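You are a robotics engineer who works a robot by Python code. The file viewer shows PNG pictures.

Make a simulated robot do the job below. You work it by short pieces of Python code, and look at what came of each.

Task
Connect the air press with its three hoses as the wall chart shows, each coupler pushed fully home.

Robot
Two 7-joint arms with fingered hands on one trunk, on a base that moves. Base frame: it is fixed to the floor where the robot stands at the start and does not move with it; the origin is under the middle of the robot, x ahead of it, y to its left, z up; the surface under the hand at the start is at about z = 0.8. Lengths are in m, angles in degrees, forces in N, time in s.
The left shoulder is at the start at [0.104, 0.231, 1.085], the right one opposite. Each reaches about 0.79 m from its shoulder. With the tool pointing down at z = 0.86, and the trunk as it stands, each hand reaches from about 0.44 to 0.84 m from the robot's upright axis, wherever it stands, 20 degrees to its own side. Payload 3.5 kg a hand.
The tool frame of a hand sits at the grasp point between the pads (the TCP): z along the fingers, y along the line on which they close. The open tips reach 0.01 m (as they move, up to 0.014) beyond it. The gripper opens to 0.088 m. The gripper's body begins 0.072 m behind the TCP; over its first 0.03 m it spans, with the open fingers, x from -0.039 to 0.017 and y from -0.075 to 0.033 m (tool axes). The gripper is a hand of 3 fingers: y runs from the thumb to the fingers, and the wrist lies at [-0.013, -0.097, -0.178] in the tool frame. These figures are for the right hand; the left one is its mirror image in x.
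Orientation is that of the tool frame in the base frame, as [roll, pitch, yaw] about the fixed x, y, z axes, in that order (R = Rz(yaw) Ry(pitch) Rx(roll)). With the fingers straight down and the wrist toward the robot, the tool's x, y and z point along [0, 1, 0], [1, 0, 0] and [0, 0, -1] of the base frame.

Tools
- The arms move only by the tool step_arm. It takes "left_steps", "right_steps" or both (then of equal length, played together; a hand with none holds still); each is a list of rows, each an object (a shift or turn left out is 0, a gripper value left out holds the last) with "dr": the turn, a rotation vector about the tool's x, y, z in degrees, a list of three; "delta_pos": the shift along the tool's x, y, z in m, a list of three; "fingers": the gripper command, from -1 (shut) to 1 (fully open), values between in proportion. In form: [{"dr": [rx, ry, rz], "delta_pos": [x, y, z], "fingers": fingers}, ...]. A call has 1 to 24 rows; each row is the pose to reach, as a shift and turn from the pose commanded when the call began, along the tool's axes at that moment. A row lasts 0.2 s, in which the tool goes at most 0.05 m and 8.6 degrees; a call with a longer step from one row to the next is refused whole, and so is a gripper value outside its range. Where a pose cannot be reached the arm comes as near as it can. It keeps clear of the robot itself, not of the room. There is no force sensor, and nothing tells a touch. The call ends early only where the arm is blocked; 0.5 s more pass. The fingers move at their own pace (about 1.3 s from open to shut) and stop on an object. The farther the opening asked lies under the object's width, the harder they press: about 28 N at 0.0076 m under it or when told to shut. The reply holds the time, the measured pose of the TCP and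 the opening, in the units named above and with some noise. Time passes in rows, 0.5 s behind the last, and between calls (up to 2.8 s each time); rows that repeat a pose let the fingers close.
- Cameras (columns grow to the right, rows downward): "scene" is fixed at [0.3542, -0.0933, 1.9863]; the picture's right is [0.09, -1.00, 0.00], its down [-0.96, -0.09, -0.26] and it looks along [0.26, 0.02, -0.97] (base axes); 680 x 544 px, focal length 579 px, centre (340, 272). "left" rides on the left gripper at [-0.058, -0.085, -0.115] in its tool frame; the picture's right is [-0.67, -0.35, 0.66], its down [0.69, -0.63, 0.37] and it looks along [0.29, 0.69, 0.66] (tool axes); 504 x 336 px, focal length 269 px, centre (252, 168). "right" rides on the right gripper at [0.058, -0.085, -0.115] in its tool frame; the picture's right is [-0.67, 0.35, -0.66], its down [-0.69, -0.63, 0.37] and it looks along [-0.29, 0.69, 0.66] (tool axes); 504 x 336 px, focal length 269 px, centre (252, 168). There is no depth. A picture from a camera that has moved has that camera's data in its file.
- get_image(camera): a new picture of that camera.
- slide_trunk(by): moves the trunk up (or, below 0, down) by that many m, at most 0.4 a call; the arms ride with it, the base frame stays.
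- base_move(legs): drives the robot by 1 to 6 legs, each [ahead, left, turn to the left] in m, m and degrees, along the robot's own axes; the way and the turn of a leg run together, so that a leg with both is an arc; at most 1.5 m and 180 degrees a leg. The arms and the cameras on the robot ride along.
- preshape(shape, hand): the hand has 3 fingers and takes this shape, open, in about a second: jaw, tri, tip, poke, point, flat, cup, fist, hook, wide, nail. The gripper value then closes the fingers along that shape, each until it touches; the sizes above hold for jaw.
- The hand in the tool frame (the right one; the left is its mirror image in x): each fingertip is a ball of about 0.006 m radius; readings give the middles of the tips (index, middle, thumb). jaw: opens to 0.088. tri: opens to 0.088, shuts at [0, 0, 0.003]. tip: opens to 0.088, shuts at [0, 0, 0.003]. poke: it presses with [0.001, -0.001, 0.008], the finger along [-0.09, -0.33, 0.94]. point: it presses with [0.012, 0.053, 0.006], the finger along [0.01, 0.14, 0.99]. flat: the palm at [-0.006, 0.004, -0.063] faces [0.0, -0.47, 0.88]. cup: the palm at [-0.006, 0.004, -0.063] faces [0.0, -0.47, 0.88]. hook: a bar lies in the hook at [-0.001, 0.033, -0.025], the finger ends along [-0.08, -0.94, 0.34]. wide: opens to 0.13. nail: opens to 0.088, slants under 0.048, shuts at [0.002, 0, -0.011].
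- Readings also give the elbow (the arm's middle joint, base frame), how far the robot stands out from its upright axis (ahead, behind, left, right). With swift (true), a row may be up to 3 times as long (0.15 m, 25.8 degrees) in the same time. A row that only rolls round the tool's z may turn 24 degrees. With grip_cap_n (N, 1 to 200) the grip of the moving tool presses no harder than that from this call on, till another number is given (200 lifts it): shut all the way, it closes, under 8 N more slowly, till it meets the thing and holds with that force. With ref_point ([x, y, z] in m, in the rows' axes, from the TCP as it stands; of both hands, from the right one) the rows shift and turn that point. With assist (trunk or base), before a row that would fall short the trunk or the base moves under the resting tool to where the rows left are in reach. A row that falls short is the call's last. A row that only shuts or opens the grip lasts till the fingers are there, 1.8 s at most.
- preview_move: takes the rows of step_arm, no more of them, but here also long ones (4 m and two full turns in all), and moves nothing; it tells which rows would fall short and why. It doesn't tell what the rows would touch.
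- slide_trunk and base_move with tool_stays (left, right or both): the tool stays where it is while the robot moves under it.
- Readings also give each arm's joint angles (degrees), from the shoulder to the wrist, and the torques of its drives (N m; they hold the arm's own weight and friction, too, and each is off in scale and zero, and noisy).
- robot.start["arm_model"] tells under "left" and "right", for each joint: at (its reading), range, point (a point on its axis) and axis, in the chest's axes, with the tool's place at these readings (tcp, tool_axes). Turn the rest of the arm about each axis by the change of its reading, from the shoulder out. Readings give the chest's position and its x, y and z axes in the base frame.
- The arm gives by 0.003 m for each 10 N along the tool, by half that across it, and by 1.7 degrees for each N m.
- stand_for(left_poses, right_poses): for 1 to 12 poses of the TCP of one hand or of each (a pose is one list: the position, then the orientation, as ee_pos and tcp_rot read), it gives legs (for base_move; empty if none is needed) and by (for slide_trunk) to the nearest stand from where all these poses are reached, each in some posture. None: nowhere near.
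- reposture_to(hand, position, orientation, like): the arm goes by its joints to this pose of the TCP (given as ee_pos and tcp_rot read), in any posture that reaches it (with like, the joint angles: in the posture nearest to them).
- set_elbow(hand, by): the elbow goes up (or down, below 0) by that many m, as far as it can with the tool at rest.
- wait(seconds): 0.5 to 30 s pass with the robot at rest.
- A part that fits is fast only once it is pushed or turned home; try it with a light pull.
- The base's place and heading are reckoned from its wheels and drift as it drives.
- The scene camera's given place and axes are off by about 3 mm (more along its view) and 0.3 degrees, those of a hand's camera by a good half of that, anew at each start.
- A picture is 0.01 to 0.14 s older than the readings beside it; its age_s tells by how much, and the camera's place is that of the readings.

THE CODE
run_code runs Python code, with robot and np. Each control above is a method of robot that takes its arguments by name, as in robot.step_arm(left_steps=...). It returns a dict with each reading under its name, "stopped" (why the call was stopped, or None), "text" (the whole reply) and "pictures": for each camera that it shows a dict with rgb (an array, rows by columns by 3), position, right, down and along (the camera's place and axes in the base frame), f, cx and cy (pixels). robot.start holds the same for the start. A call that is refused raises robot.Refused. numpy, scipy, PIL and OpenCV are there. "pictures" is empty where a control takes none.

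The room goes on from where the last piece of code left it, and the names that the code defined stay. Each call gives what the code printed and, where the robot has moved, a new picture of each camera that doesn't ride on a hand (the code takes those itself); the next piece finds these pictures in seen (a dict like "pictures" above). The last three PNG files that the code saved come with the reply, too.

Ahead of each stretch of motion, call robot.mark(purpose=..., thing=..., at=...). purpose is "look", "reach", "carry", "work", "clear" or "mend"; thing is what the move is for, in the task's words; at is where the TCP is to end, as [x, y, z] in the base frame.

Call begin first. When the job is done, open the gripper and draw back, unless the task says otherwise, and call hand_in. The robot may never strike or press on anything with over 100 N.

Request:
begin()

```text
The code runs in /workdir/runs/start0.
t: 0.0
left_ee_pos: [0.5398, 0.1235, 1.2068]
left_tcp_rot: [-179.9, 0.0, 90.0]
left_opening: 0.0876
left_shape: jaw
left_fingertips: [[-0.0046, 0.0488, 0.0016], [0.0091, 0.05, 0.0034], [-0.0008, -0.0499, 0.0007]]
left_joint angles: [130.1, 60.2, -65.0, 88.8, 130.6, -122.5, 100.1]
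left_joint torques: [8.37, 2.25, 3.81, -1.0, -0.12, -0.13, -0.11]
left_elbow: [0.3257, 0.359, 1.247]
right_ee_pos: [0.4846, -0.2969, 1.2567]
right_tcp_rot: [-179.9, -0.1, 89.8]
right_opening: 0.0877
right_shape: jaw
right_fingertips: [[0.0052, 0.0492, 0.0023], [-0.0088, 0.0498, 0.0025], [-0.0002, -0.0503, 0.0006]]
right_joint angles: [128.8, 83.4, -56.9, 90.1, 145.1, -135.1, 88.7]
right_joint torques: [5.0, -0.76, 3.81, -1.75, -0.08, 0.03, 0.01]
right_elbow: [0.2449, -0.456, 1.2304]
trunk travel left (down, up): [-0.15, 0.305]
robot x, y, heading: [0.0016, -0.0002, 0.0]
stands out: [0.604, 0.234, 0.429, 0.524]
chest position: [0.0469, -0.0009, 1.0679]
chest axes: [[0.9694, 0.0001, -0.2455], [0.0, 1.0, 0.0006], [0.2455, -0.0006, 0.9694]]
at 0 s; pictures: scene
```

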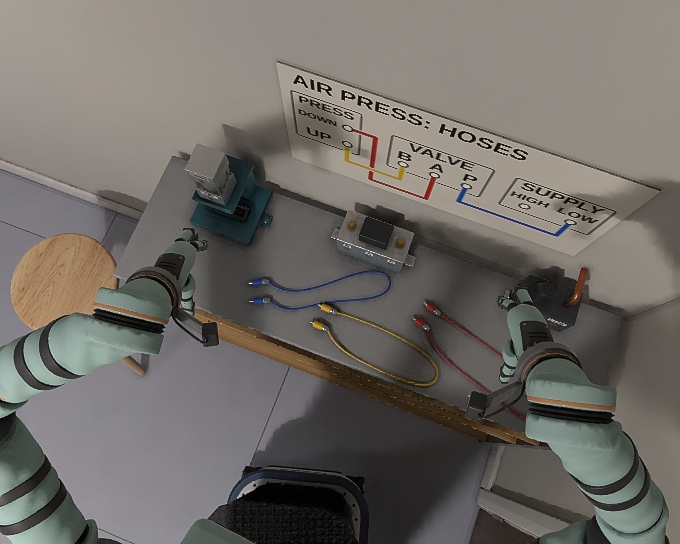

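```python
from PIL import Image
import cv2
print(robot.start.keys())
print(robot.start['arm_model'])
def save(p,name,scale=1,crop=None):
    im=Image.fromarray(p['rgb'])
    if crop: im=im.crop(crop)
    im=im.resize((int(im.width*scale),int(im.height*scale)),Image.LANCZOS)
    im.save(name)
r=robot.get_image(camera='scene'); print(r.keys()); S=r['pictures']['scene']
print({k:v for k,v in S.items() if k!='rgb'})
L=robot.get_image(camera='left')['pictures']['left']
R=robot.get_image(camera='right')['pictures']['right']
save(S,'s.png',3,(150,40,680,460)); save(L,'l.png',2); save(R,'r.png',2)
```

```text
dict_keys(['stopped', 'text', 't', 'left_ee_pos', 'left_tcp_rot', 'left_opening', 'left_shape', 'left_fingertips', 'left_joint angles', 'left_joint torques', 'left_elbow', 'right_ee_pos', 'right_tcp_rot', 'right_opening', 'right_shape', 'right_fingertips', 'right_joint angles', 'right_joint torques', 'right_elbow', 'trunk travel left (down, up)', 'robot x, y, heading', 'stands out', 'chest position', 'chest axes', 'pictures', 'arm_model'])
{'left': {'at': [130.11, 60.16, -65.0, 88.79, 130.63, -122.54, 100.13], 'range': [[-66.0, 170.0], [-23.0, 147.0], [-147.0, 147.0], [2.0, 144.0], [-164.0, 164.0], [-164.0, 164.0], [-172.0, 172.0]], 'point': [[0.0357, 0.1736, 0.0004], [0.0508, 0.2314, 0.0317], [0.1011, 0.2777, 0.0907], [0.2243, 0.3612, 0.2428], [0.2594, 0.3001, 0.3078], [0.3002, 0.1377, 0.4066], [0.3432, 0.1377, 0.3723]], 'axis': [[0.001, -0.9555, -0.295], [-0.6472, -0.2255, 0.7282], [-0.5571, -0.5122, -0.6537], [0.8065, -0.1459, -0.573], [-0.2099, 0.8353, -0.5081], [-0.923, 0.1517, -0.3537], [-0.7811, 0.0002, 0.6244]], 'slides': [False, False, False, False, False, False, False], 'tcp': [0.4382, 0.1249, 0.2584], 'tool_axes': [[-0.0004, 1.0, -0.0008], [0.9687, 0.0005, 0.2481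], [0.2481, -0.0006, -0.9687]]}, 'right': {'at': [128.77, 83.39, -56.88, 90.15, 145.05, -135.15, 88.67], 'range': [[-66.0, 170.0], [-23.0, 147.0], [-147.0, 147.0], [2.0, 144.0], [-164.0, 164.0], [-164.0, 164.0], [-172.0, 172.0]], 'point': [[0.0356, -0.1724, 0.0006], [0.051, -0.2302, 0.0316], [0.0793, -0.3024, 0.078], [0.1524, -0.4538, 0.2083], [0.1845, -0.4226, 0.2932], [0.2334, -0.3073, 0.4419], [0.2764, -0.3074, 0.4075]], 'axis': [[-0.0013, -0.9552, 0.2961], [0.629, -0.2309, -0.7423], [0.3125, -0.7992, 0.5134], [-0.9158, -0.1098, 0.3864], [0.2517, 0.593, 0.7649], [0.9312, -0.0212, 0.364], [0.7812, -0.0007, -0.6243]], 'slides': [False, False, False, False, False, False, False], 'tcp': [0.3714, -0.2947, 0.2936], 'tool_axes': [[0.001, 1.0, 0.0002], [0.9687, -0.001, 0.2481], [0.2481, -0.0001, -0.9687]]}}
dict_keys(['stopped', 'text', 'taken', 'pictures'])
{'position': array([ 0.3542, -0.0933,  1.9863]), 'right': array([ 0.0898, -0.996 ,  0.    ]), 'down': array([-0.9625, -0.0867, -0.2572]), 'along': array([ 0.2562,  0.0231, -0.9664]), 'f': 579.1, 'cx': 340.0, 'cy': 272.0, 'age_s': 0.106}
at 0 s; pictures: s.png, l.png, r.png
```

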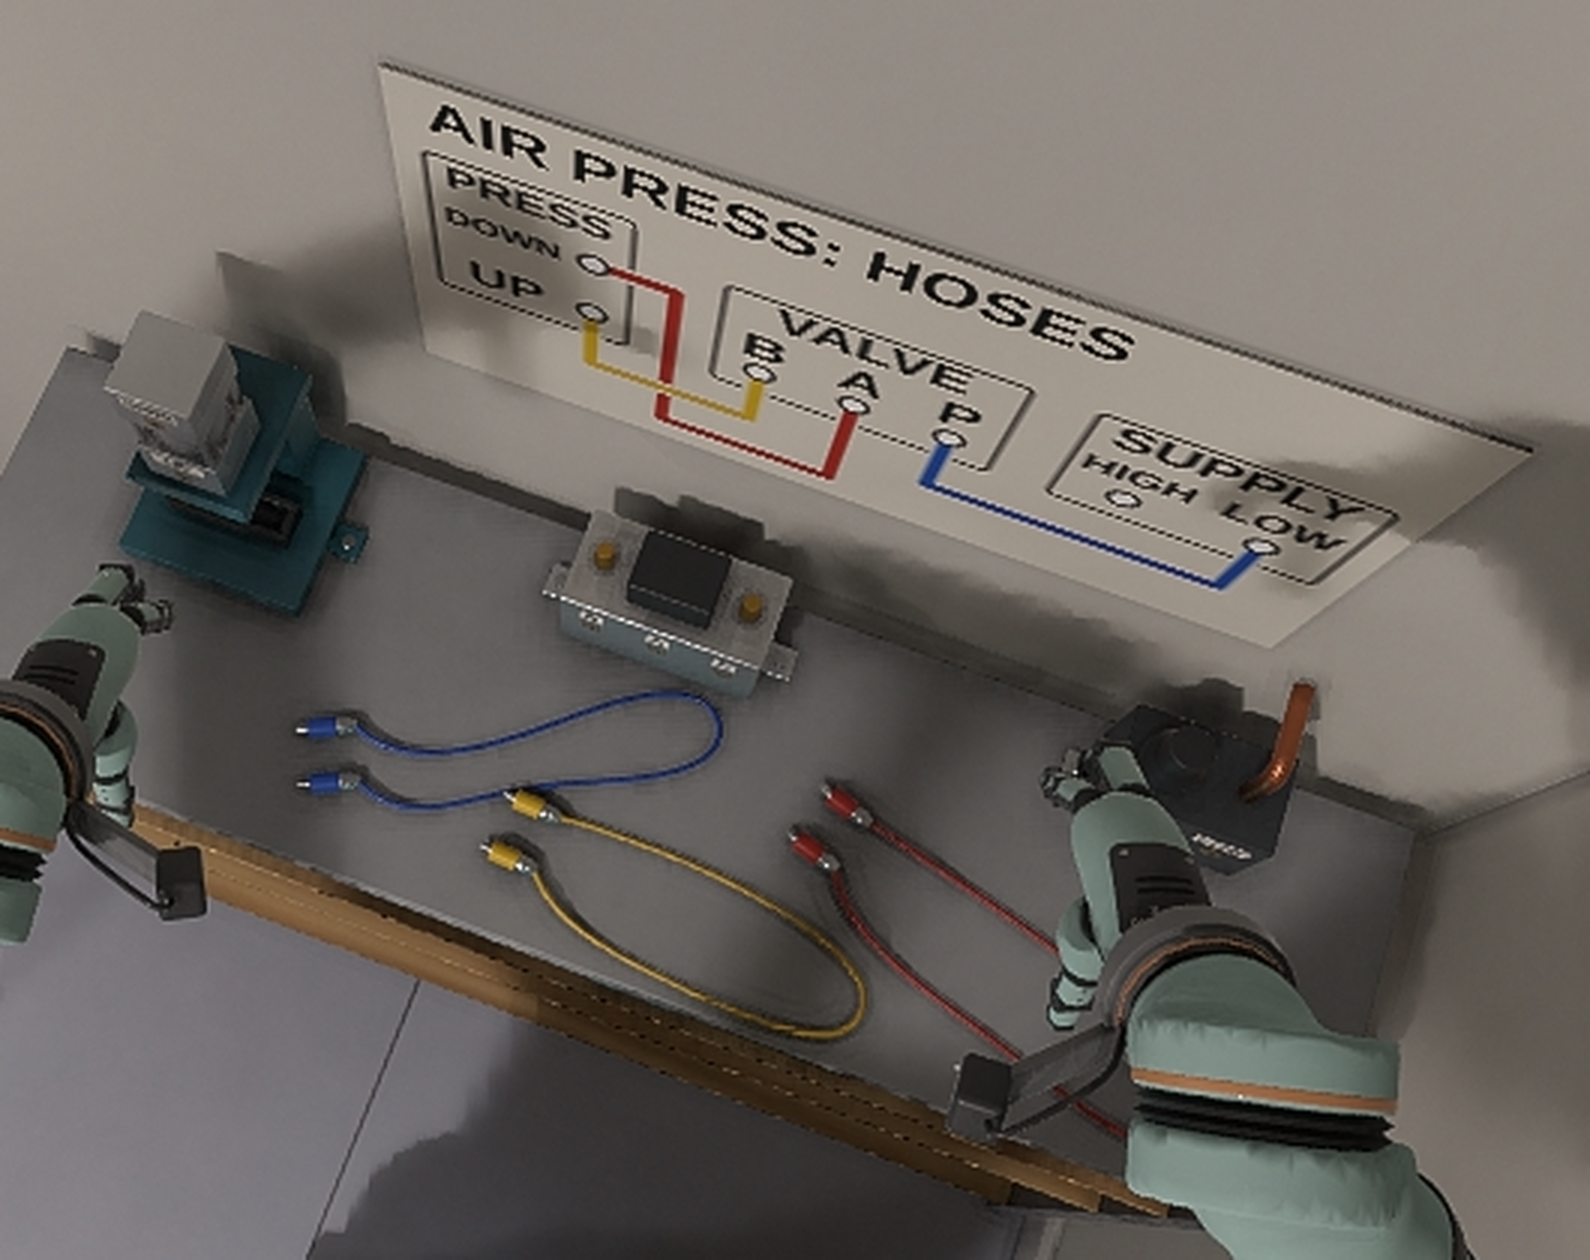

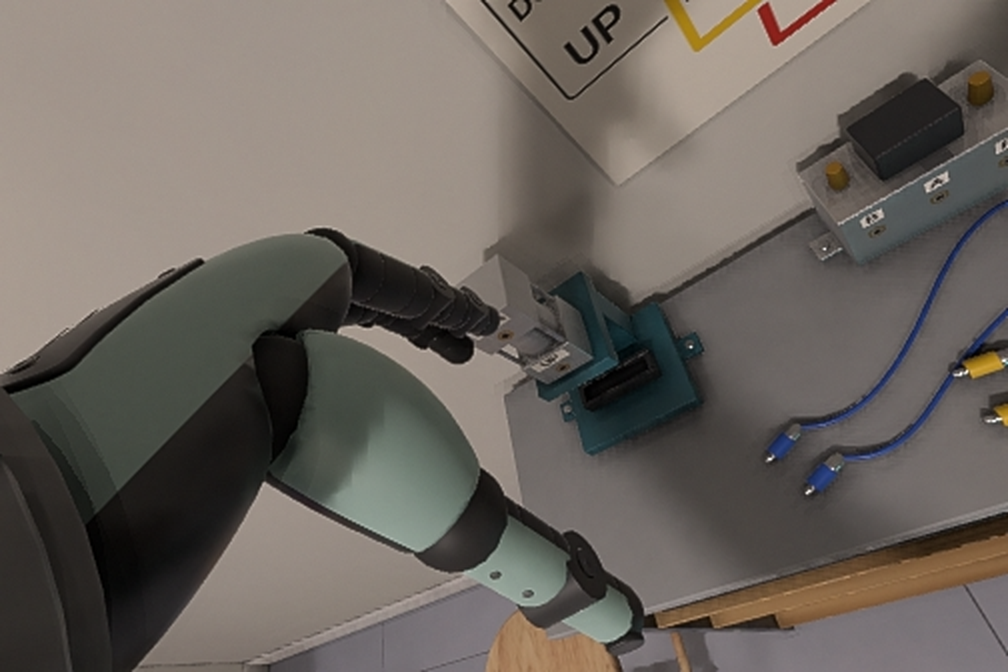

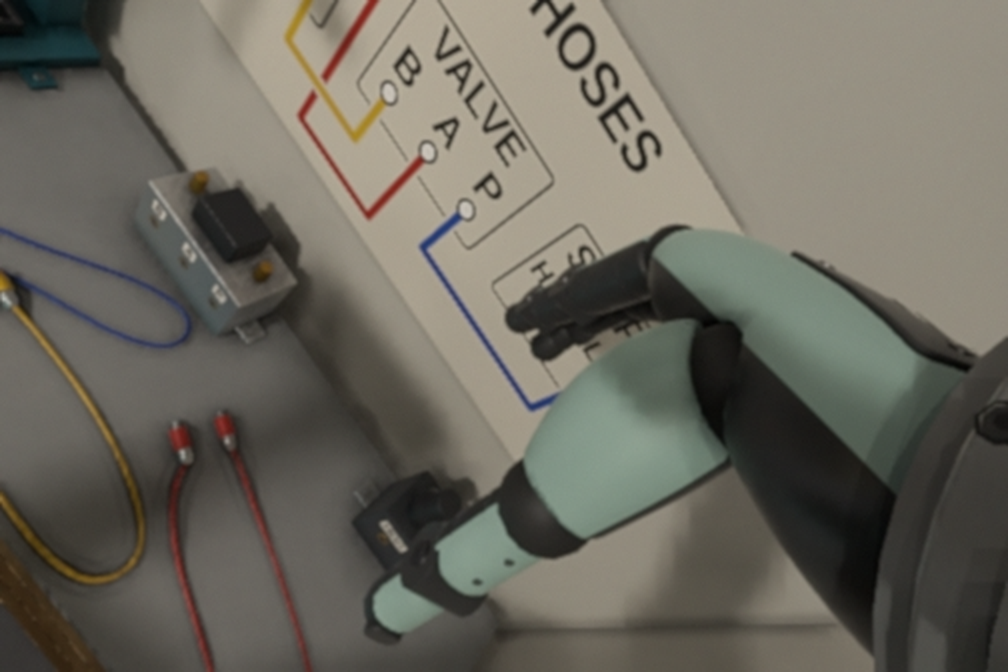

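```python
def avg(cam,n=6):
    ps=[robot.get_image(camera=cam)['pictures'][cam] for _ in range(n)]
    p=dict(ps[-1]); p['rgb']=np.mean([q['rgb'].astype(float) for q in ps],0).round().astype(np.uint8)
    for k in ('position','right','down','along'): p[k]=np.mean([q[k] for q in ps],0)
    return p
S=avg('scene');L=avg('left');R=avg('right')
def tile(items,name):
    ims=[]
    for p,c,s in items:
        im=Image.fromarray(p['rgb']).crop(c); ims.append(im.resize((im.width*s,im.height*s),Image.BICUBIC))
    W=sum(i.width for i in ims);H=max(i.height for i in ims)
    o=Image.new('RGB',(W,H));x=0
    for i in ims:o.paste(i,(x,0));x+=i.width
    o.save(name)
tile([(S,(175,135,285,255),7),(S,(490,250,600,340),7)],'a.png')
tile([(L,(220,115,360,235),7),(L,(390,20,504,140),6)],'b.png')
tile([(R,(60,75,160,180),7),(R,(160,220,260,310),8)],'c.png')
```

```text
at 0 s; pictures: a.png, b.png, c.png
```

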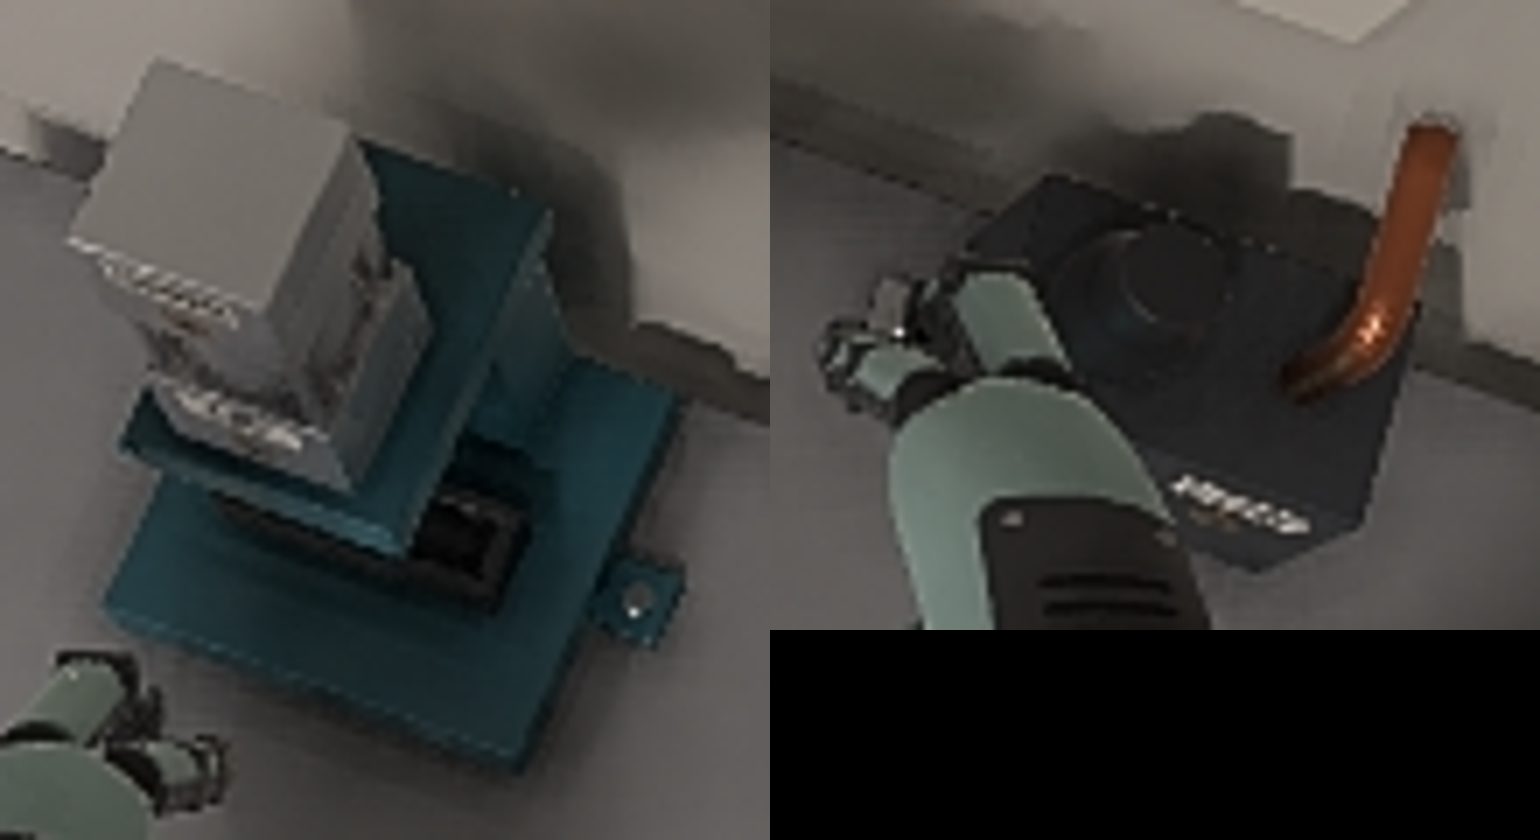

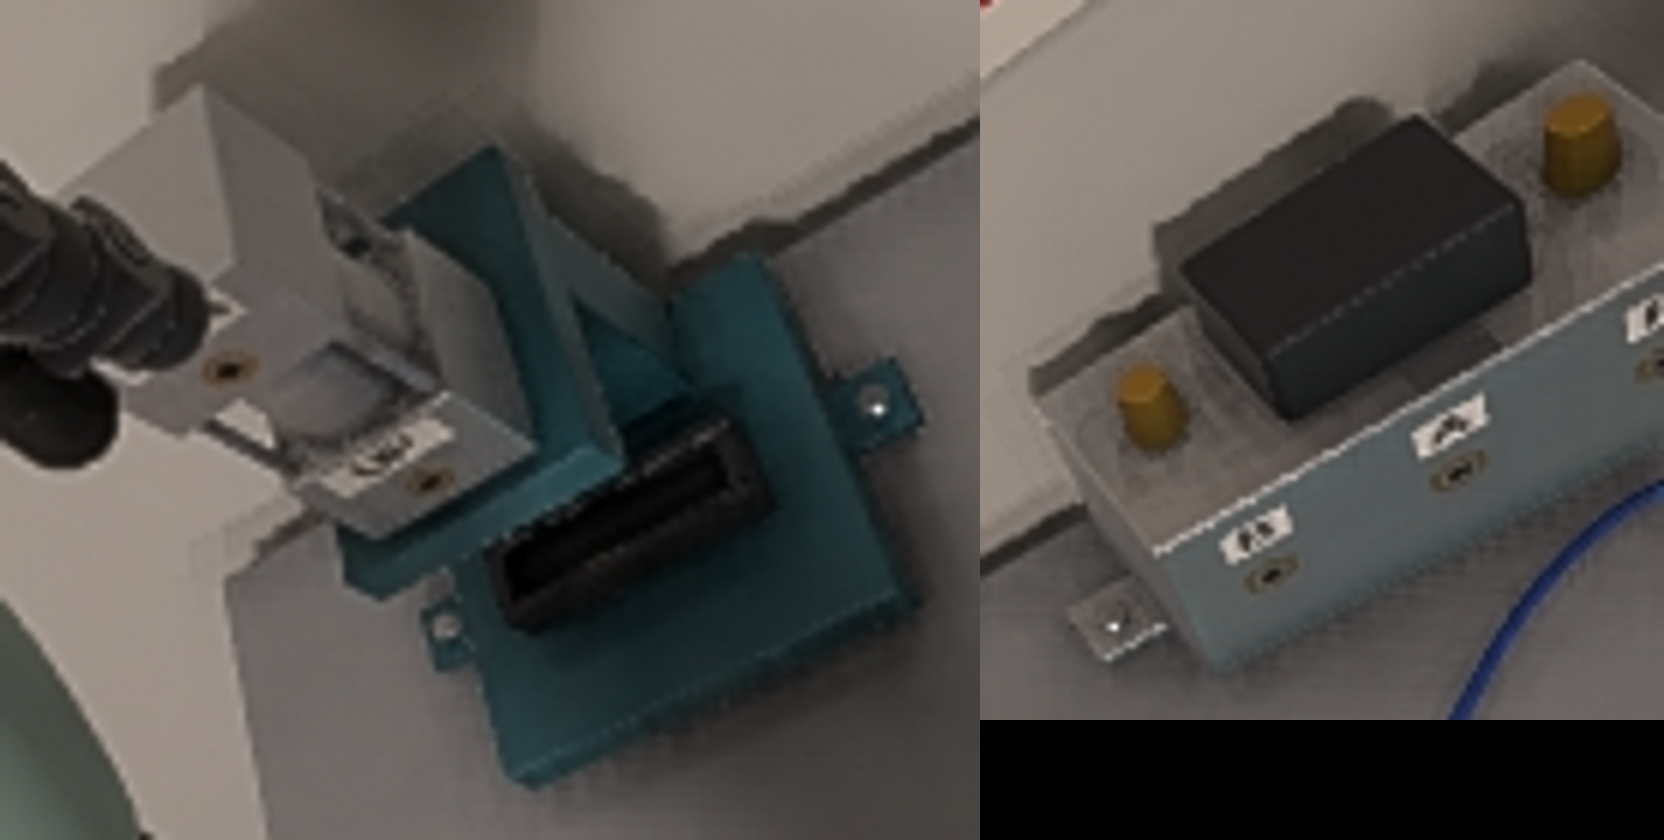

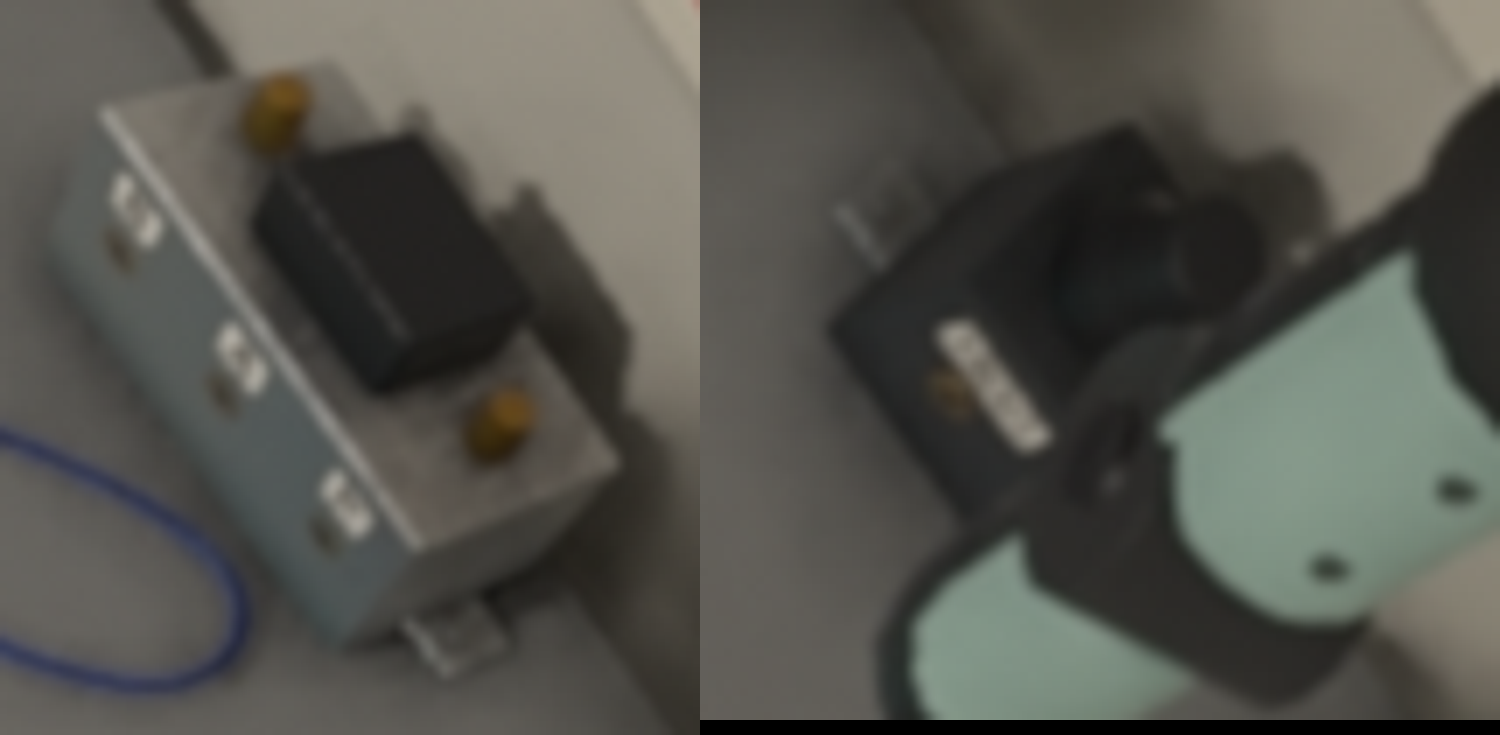

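```python
from scipy.spatial.transform import Rotation as Rot
np.set_printoptions(precision=4,suppress=True)
def ray(p,uv):
    d=np.array(p['along'])+(uv[0]-p['cx'])/p['f']*np.array(p['right'])+(uv[1]-p['cy'])/p['f']*np.array(p['down'])
    return np.array(p['position']),d/np.linalg.norm(d)
def proj(p,X):
    d=np.array(X)-p['position']; z=d@p['along']
    return np.stack([p['cx']+p['f']*(d@p['right'])/z,p['cy']+p['f']*(d@p['down'])/z],-1)
def tri(*obs):
    A=np.zeros((3,3));b=np.zeros(3)
    for p,uv in obs:
        o,d=ray(p,uv);M=np.eye(3)-np.outer(d,d);A+=M;b+=M@o
    X=np.linalg.solve(A,b)
    return X,[ (proj(p,X)-uv).round(1) for p,uv in obs]
def onz(p,uv,z):
    o,d=ray(p,uv);return o+d*(z-o[2])/d[2]
def onplane(p,uv,P,n):
    o,d=ray(p,uv);return o+d*((np.array(P)-o)@n)/(d@n)
tile([(S,(325,195,425,280),9),(S,(240,265,350,340),7)],'a.png')
tile([(L,(370,160,504,270),8)],'b.png')
tile([(S,(400,285,480,350),8),(R,(60,190,140,260),8)],'c.png')
```

```text
at 0 s; pictures: a.png, b.png, c.png
```

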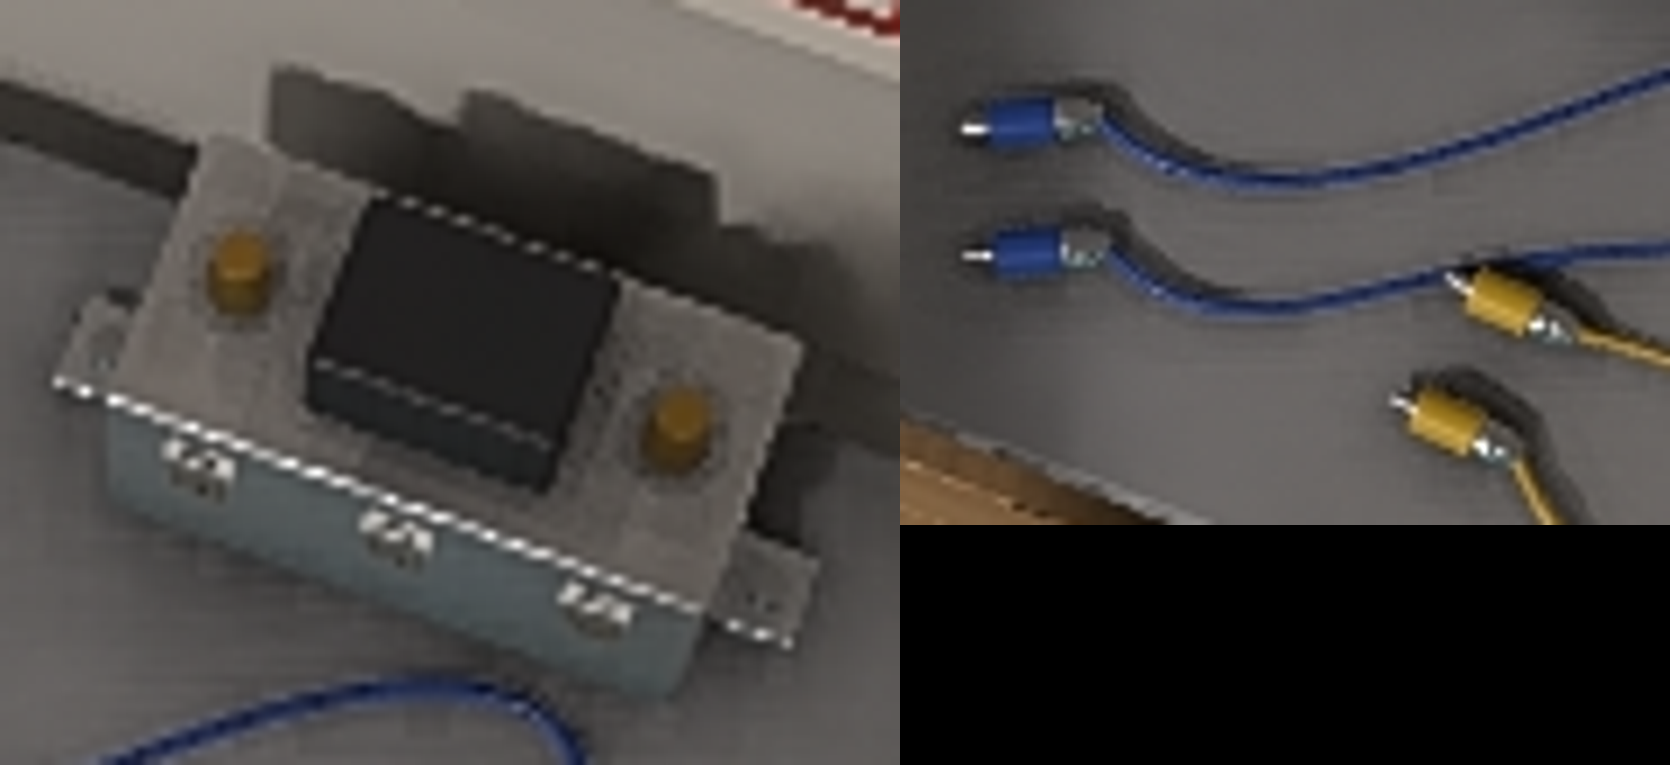

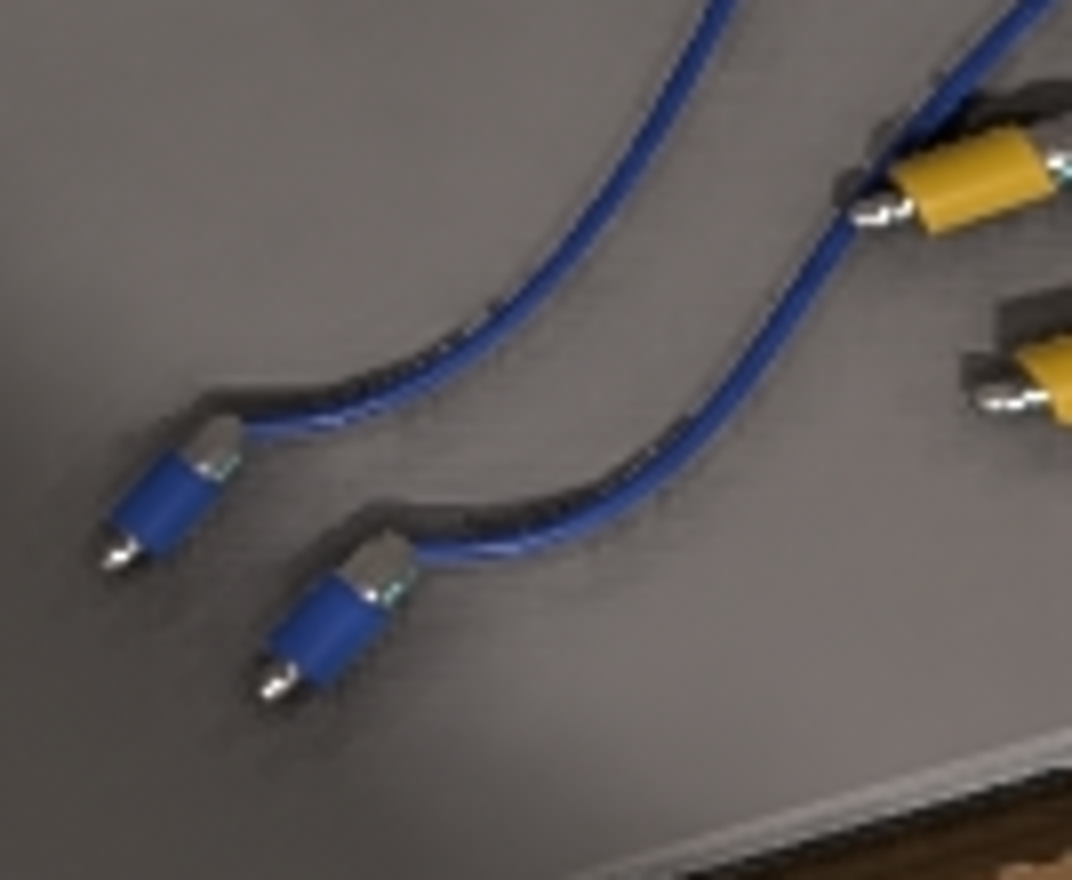

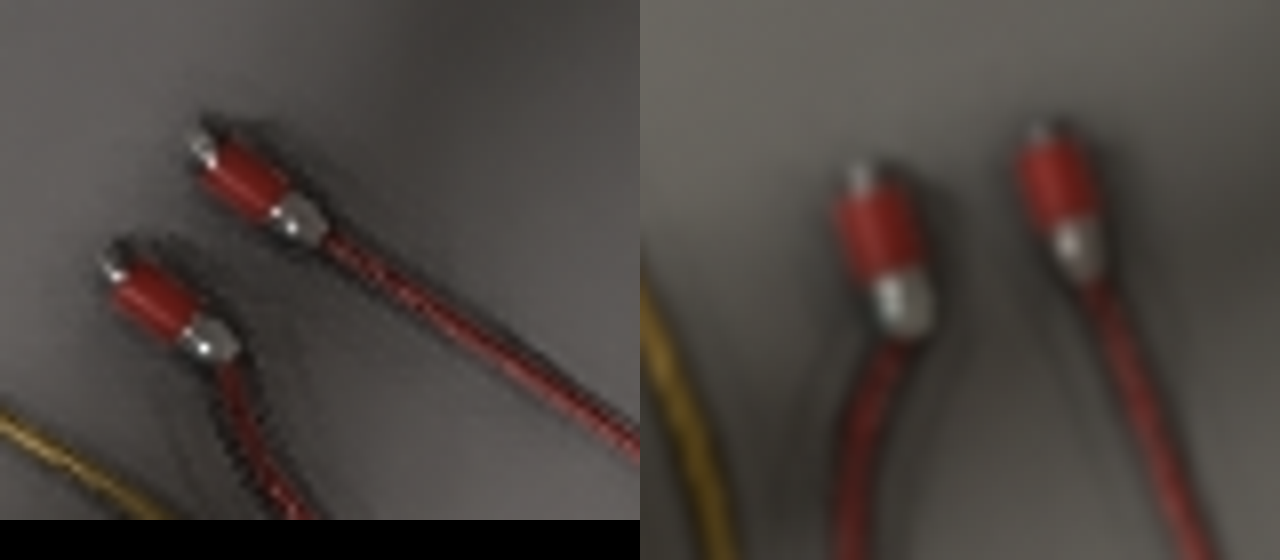

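```python
def c(o,s,x,y,xo=0): return np.array([o[0]+(x-xo)/s,o[1]+y/s])
Sv=lambda x,y:c((325,195),9,x,y)
Sb=lambda x,y:c((240,265),7,x,y,900)
Sp=lambda x,y:c((175,135),7,x,y)
Ss=lambda x,y:c((490,250),7,x,y,770)
Sr=lambda x,y:c((400,285),8,x,y)
Lp=lambda x,y:c((220,115),7,x,y)
Lv=lambda x,y:c((390,20),6,x,y,980)
Lb=lambda x,y:c((370,160),8,x,y)
Rv=lambda x,y:c((60,75),7,x,y)
Rs=lambda x,y:c((160,220),8,x,y,700)
Rr=lambda x,y:c((60,190),8,x,y,640)
F={
'valve TFL':[(S,Sv(105,398)),(L,Lv(1157,552)),(R,Rv(103,110))],
'valve TFR':[(S,Sv(703,610)),(R,Rv(418,548))],
'valve TBR':[(S,Sv(803,345)),(L,Lv(1580,60)),(R,Rv(620,462))],
'valve TBL':[(S,Sv(213,135)),(L,Lv(1032,403)),(R,Rv(330,62))],
'valve BFL':[(S,Sv(110,497)),(L,Lv(1222,675)),(R,Rv(50,240))],
'valve BFR':[(S,Sv(668,700)),(R,Rv(338,648))],
'knobL':[(S,Sv(238,255)),(L,Lv(1142,383)),(R,Rv(288,92))],
'knobR':[(S,Sv(682,412)),(L,Lv(1577,113)),(R,Rv(515,408))],
'portB':[(S,Sv(198,487)),(L,Lv(1272,574)),(R,Rv(122,250))],
'portA':[(S,Sv(394,556)),(L,Lv(1459,471)),(R,Rv(224,392))],
'portP':[(S,Sv(592,628)),(L,Lv(1662,361)),(R,Rv(327,532))],
'pressUP':[(S,Sp(243,436)),(L,Lp(431,482))],
'pressDN':[(S,Sp(182,316)),(L,Lp(230,369))],
'press top FR':[(S,Sp(265,310)),(L,Lp(232,266))],
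'press top BR':[(S,Sp(352,127)),(L,Lp(204,87))],
'press base FR':[(S,Sp(518,760)),(L,Lp(897,587))],
'press base FL':[(S,Sp(105,600)),(L,Lp(508,768))],
'press bolt':[(S,Sp(638,598)),(L,Lp(873,400))],
'press plate FR':[(S,Sp(405,545)),(L,Lp(603,450))],
'b1 tip':[(S,Sb(960,130)),(L,Lb(105,568))],
'b1 mid':[(S,Sb(1023,124)),(L,Lb(165,505))],
'b1 tail':[(S,Sb(1103,117)),(L,Lb(235,425))],
'b2 tip':[(S,Sb(962,256)),(L,Lb(262,698))],
'b2 mid':[(S,Sb(1029,251)),(L,Lb(328,628))],
'b2 tail':[(S,Sb(1111,245)),(L,Lb(408,540))],
'y1 tip':[(S,Sb(1446,274)),(L,Lb(850,219))],
'y1 mid':[(S,Sb(1503,303)),(L,Lb(973,180))],
'y2 tip':[(S,Sb(1390,396)),(L,Lb(975,399))],
'r1 mid':[(S,Sr(243,183)),(R,Rr(1057,183))],
'r1 tip':[(S,Sr(192,138)),(R,Rr(1040,120))],
'r1 tail':[(S,Sr(325,236)),(R,Rr(1088,283))],
'r2 mid':[(S,Sr(154,302)),(R,Rr(880,230))],
'r2 tip':[(S,Sr(102,257)),(R,Rr(858,158))],
'r2 tail':[(S,Sr(236,355)),(R,Rr(912,335))],
}
P={}
for k,v in F.items():
    X,e=tri(*v);P[k]=X;print(k,X,e)
```

```text
valve TFL [ 0.7194 -0.0569  0.8802] [array([ 1.6, -2.2]), array([2.4, 1.5]), array([-1.8, -1.5])]
valve TFR [ 0.6785 -0.1925  0.8835] [array([ 1.5, -0.8]), array([-2. , -0.3])]
valve TBR [ 0.745  -0.2102  0.8828] [array([ 1.2, -2.3]), array([3.3, 0.3]), array([-1.7, -0.9])]
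valve TBL [ 0.7837 -0.0744  0.8808] [array([ 1. , -2.2]), array([3.1, 1.3]), array([-1.1, -1.7])]
valve BFL [ 0.7176 -0.0571  0.8112] [array([ 1.2, -2.1]), array([1.5, 0.5]), array([-2.2, -0.4])]
valve BFR [ 0.6776 -0.1925  0.8113] [array([ 1.7, -1. ]), array([-2.2, -0.2])]
knobL [ 0.746  -0.0839  0.9059] [array([ 1.6, -1.9]), array([2.4, 1.3]), array([-1.6, -1.6])]
knobR [ 0.7184 -0.1827  0.9069] [array([ 1.4, -2. ]), array([3.1, 0.8]), array([-1.6, -1.1])]
portB [ 0.7123 -0.0784  0.8441] [array([ 1.4, -2.4]), array([2.5, 1.2]), array([-2., -1.])]
portA [ 0.6994 -0.1241  0.8447] [array([ 1.2, -2.3]), array([2.8, 1.1]), array([-1.7, -0.9])]
portP [ 0.6874 -0.1698  0.8434] [array([ 1. , -2.6]), array([3.4, 0.7]), array([-1.7, -0.6])]
pressUP [0.7502 0.1882 0.9605] [array([1.3, 0. ]), array([-1. ,  0.9])]
pressDN [0.7514 0.1878 1.0376] [array([ 1., -0.]), array([-0.8,  0.7])]
press top FR [0.7424 0.1612 1.0667] [array([-0.2, -0. ]), array([ 0.2, -0.2])]
press top BR [0.7938 0.1464 1.065 ] [array([0.3, 0. ]), array([-0.2,  0.2])]
press base FR [0.6937 0.1236 0.8689] [array([-0.7, -0.3]), array([ 0.8, -0.3])]
press base FL [0.7353 0.2496 0.8579] [array([ 1.2, -0.2]), array([-0.8,  0.9])]
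press bolt [0.754  0.0985 0.8463] [array([-0.5, -0.3]), array([ 0.6, -0.2])]
press plate FR [0.725  0.1451 0.9548] [array([-0.6, -0.1]), array([ 0.6, -0.4])]
b1 tip [0.6098 0.1126 0.8773] [array([-0.9, -0.7]), array([ 1.6, -0.1])]
b1 mid [0.6161 0.0971 0.8658] [array([-0.9, -0.9]), array([1.8, 0. ])]
b1 tail [0.6238 0.0769 0.8533] [array([-1.1, -1.2]), array([2.3, 0.2])]
b2 tip [0.5739 0.1065 0.8805] [array([-0.8, -1. ]), array([2. , 0.4])]
b2 mid [0.5802 0.0905 0.8664] [array([-0.8, -1.3]), array([2.3, 0.6])]
b2 tail [0.587  0.0695 0.8547] [array([-0.8, -1.6]), array([2.7, 0.8])]
y1 tip [ 0.5934 -0.0257  0.8288] [array([-0.5, -1.9]), array([3.2, 1.3])]
y1 mid [ 0.5866 -0.0432  0.8283] [array([-0.4, -2. ]), array([3.4, 1.4])]
y2 tip [ 0.557  -0.0135  0.8298] [array([-0.3, -2.4]), array([4. , 2.2])]
r1 mid [ 0.6049 -0.2594  0.8265] [array([ 1.8, -0.9]), array([-2.3, -0.3])]
r1 tip [ 0.6174 -0.2468  0.818 ] [array([ 1.7, -0.9]), array([-2.3, -0.2])]
r1 tail [ 0.5939 -0.2814  0.8201] [array([ 1.5, -0.6]), array([-1.9, -0.3])]
r2 mid [ 0.5738 -0.2388  0.8214] [array([ 1.7, -1.2]), array([-2.7,  0.1])]
r2 tip [ 0.5843 -0.2247  0.8194] [array([ 1.4, -1.1]), array([-2.3,  0.1])]
r2 tail [ 0.5627 -0.2607  0.8149] [array([ 1.4, -0.9]), array([-2.2,  0.1])]
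at 0 s; pictures: none, as the robot has not moved
```

```python
from scipy.ndimage import map_coordinates, gaussian_filter1d
def edgepts(p,a,b,w=5,n=40,mode='grad',sign=0):
    g=p['rgb'].astype(float).mean(2); a=np.array(a,float);b=np.array(b,float)
    t=(b-a)/np.linalg.norm(b-a); nn=np.array([-t[1],t[0]]); out=[]
    ss=np.arange(-w,w+.01,.1)
    for u in np.linspace(0,1,n):
        q=a+(b-a)*u
        pr=np.mean([map_coordinates(g,[(q[1]+ss*nn[1]+k*t[1])-.5,(q[0]+ss*nn[0]+k*t[0])-.5],order=3,mode='nearest') for k in (-2,-1,0,1,2)],0)
        d=gaussian_filter1d(pr,6,order=1)
        if mode=='dark': d=-gaussian_filter1d(pr,5)
        elif sign: d=d*sign
        else: d=abs(d)
        out.append(q+nn*ss[np.argmax(d)])
    out=np.array(out); s=(out-a)@t; e=(out-a)@nn
    co=np.polyfit(s-s.mean(),e,2); res=e-np.polyval(co,s-s.mean())
    print('sag',round(co[0]*(np.ptp(s)/2)**2,2),'rms',res.std().round(2),'len',np.ptp(s).round(),'n',nn.round(2))
    return out
e1=edgepts(S,(282,62.5),(655,188),mode='dark',w=4)
e2=edgepts(L,(316,88),(428,4),w=4)
e3=edgepts(L,(228,6),(306,88),w=4)
e4=edgepts(L,(330,305),(500,255),w=3)
e5=edgepts(R,(104,4),(256,222),w=4)
e6=edgepts(R,(255,315),(435,315),w=4,mode='dark')
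e7=edgepts(R,(306,4),(368,110),w=4)
save(L,'l.png',3);save(R,'r.png',3);save(S,'s.png',2)
```

```text
sag 0.05 rms 0.09 len 394.0 n [-0.32  0.95]
sag 0.0 rms 0.03 len 140.0 n [0.6 0.8]
sag -0.14 rms 0.05 len 113.0 n [-0.72  0.69]
sag -0.01 rms 0.05 len 177.0 n [0.28 0.96]
sag -0.23 rms 0.05 len 266.0 n [-0.82  0.57]
sag -0.11 rms 0.59 len 180.0 n [-0.  1.]
sag -0.12 rms 0.06 len 123.0 n [-0.86  0.5 ]
at 0 s; pictures: l.png, r.png, s.png
```

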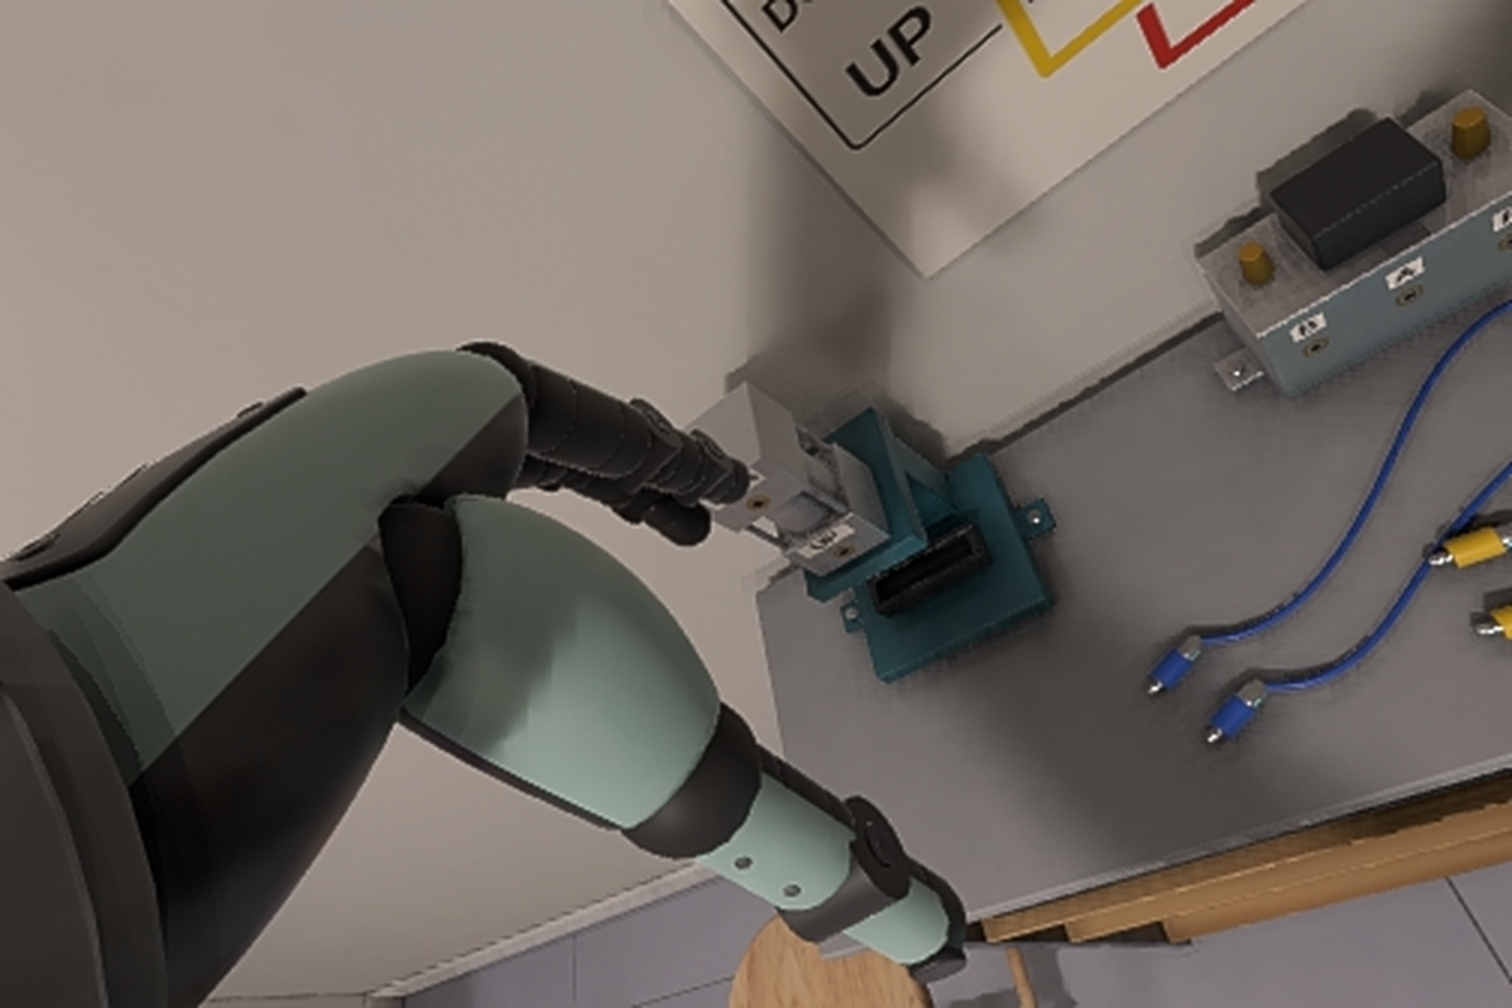

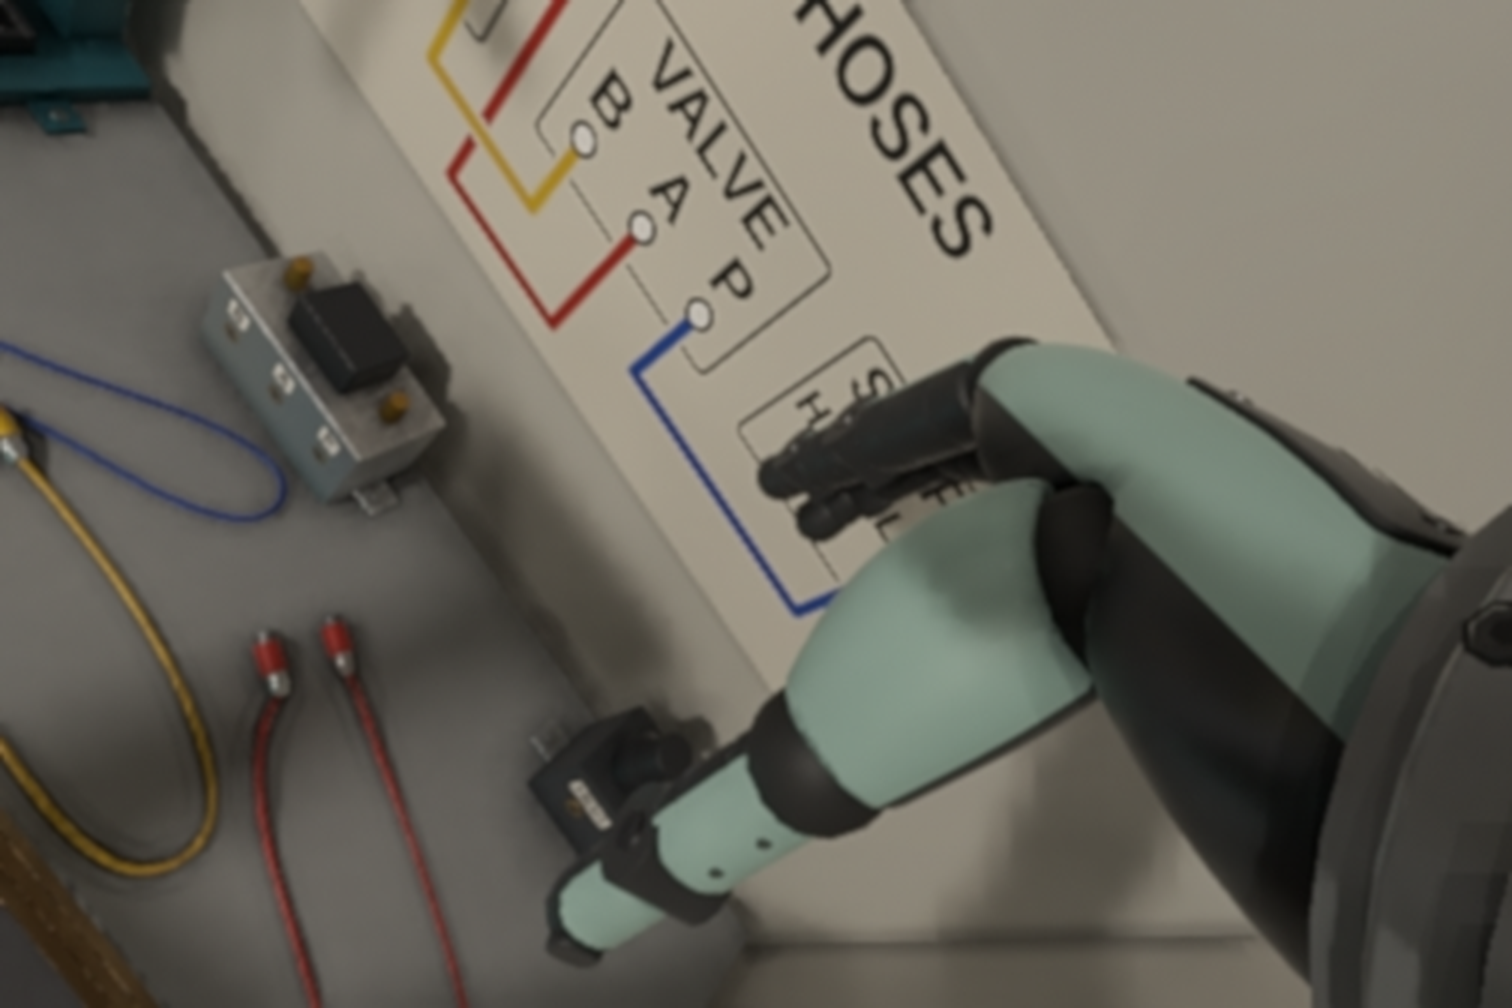

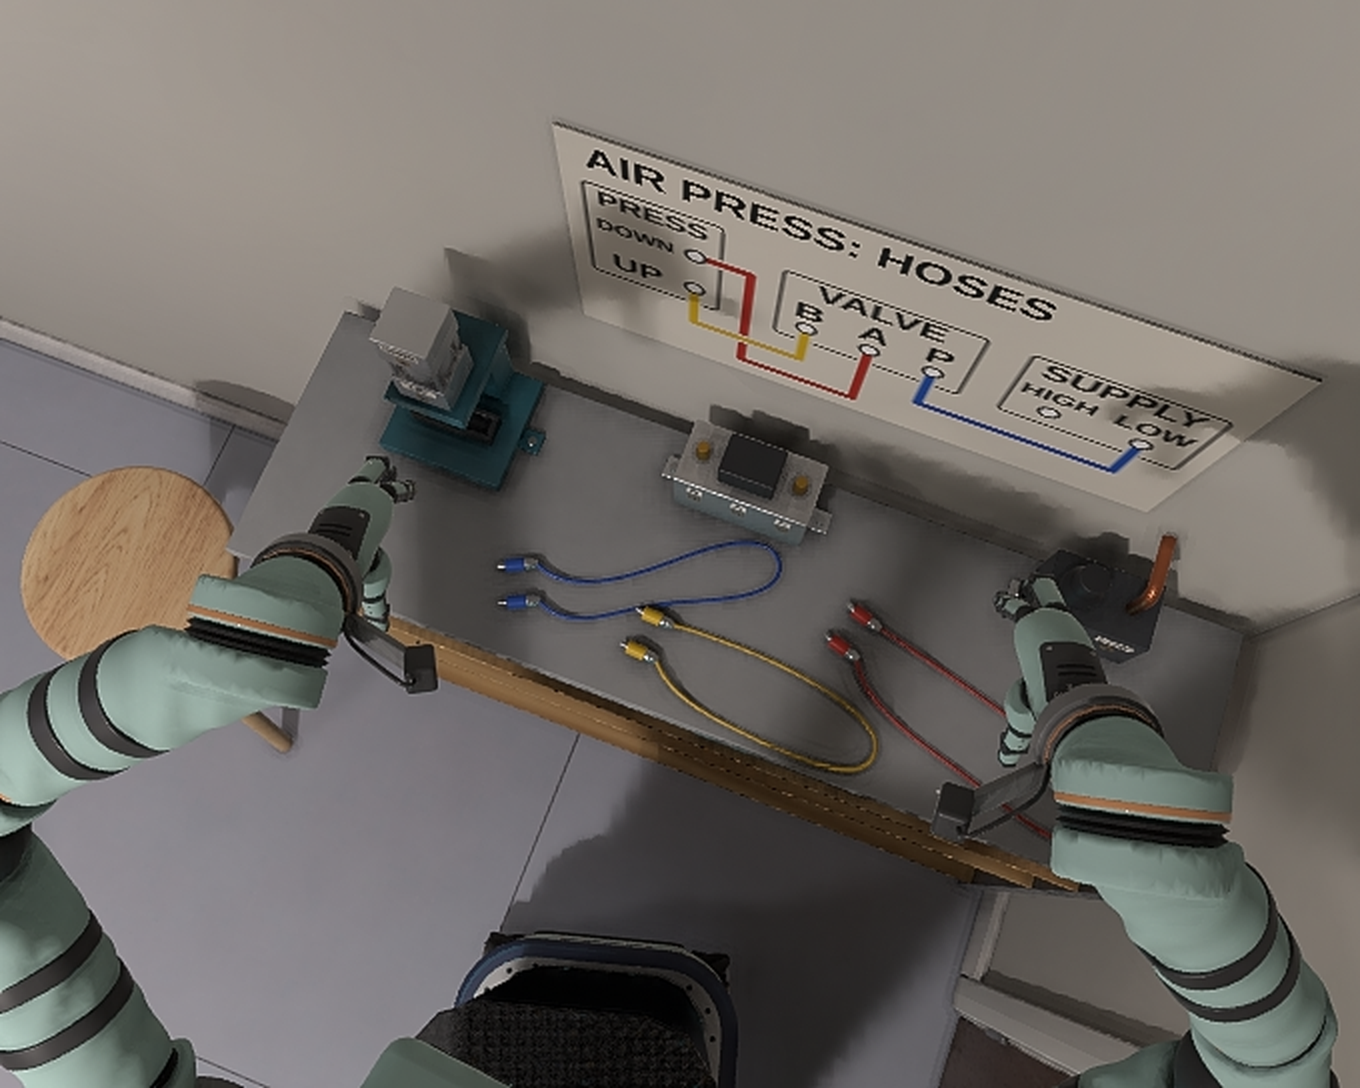

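```python
def blob(p,uv,r=3.0,kind='bright'):
    g=p['rgb'].astype(float).mean(2); uv=np.array(uv,float)
    for _ in range(5):
        yy,xx=np.mgrid[int(uv[1]-r-2):int(uv[1]+r+3),int(uv[0]-r-2):int(uv[0]+r+3)]
        m=((xx+.5-uv[0])**2+(yy+.5-uv[1])**2)<=r*r
        v=g[yy,xx]; v=v if kind=='bright' else -v
        w=np.clip(v-np.percentile(v[m],40),0,None)*m
        uv=np.array([((xx+.5)*w).sum(),((yy+.5)*w).sum()])/w.sum()
    return uv
tile([(S,(280,130,400,215),7),(S,(395,150,495,215),7)],'a.png')
tile([(L,(265,0,425,100),8)],'b.png')
tile([(R,(0,0,290,215),5)],'c.png')
for k,uv,z in [('bench back R',(624,318),.81),('bench front R',(593,466),.81),('bench back L',(173,156),.81),('bench front L',(114,276),.81),('front mid',(300,347),.81),('skirt R1',(492,447),0),('skirt R2',(481,488),0),('jamb',(477,503),0),('base front',(305,466),0.25),('stool',(65,285),.45),('floor back',(60,190),0)]:
    X=onz(S,uv,z);n=np.array([np.cos(np.radians(-16.3)),np.sin(np.radians(-16.3)),0]);u=np.array([n[1],-n[0],0])
    print(k,X,'w',round(X@n,3),'u',round(X@u,3))
```

```text
bench back R [ 0.621  -0.6562  0.81  ] w 0.78 u 0.456
bench front R [ 0.324  -0.5862  0.81  ] w 0.476 u 0.472
bench back L [0.8982 0.328  0.81  ] w 0.77 u -0.567
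bench front L [0.6148 0.4063 0.81  ] w 0.476 u -0.563
front mid [0.5017 0.0016 0.81  ] w 0.481 u -0.142
skirt R1 [ 0.3331 -0.5965  0.    ] w 0.487 u 0.479
skirt R2 [ 0.2029 -0.564   0.    ] w 0.353 u 0.484
jamb [ 0.1563 -0.5525  0.    ] w 0.305 u 0.486
base front [ 0.236  -0.0038  0.25  ] w 0.228 u -0.063
stool [0.6575 0.6876 0.45  ] w 0.438 u -0.844
floor back [1.0998 1.0108 0.    ] w 0.772 u -1.279
at 0 s; pictures: a.png, b.png, c.png
```

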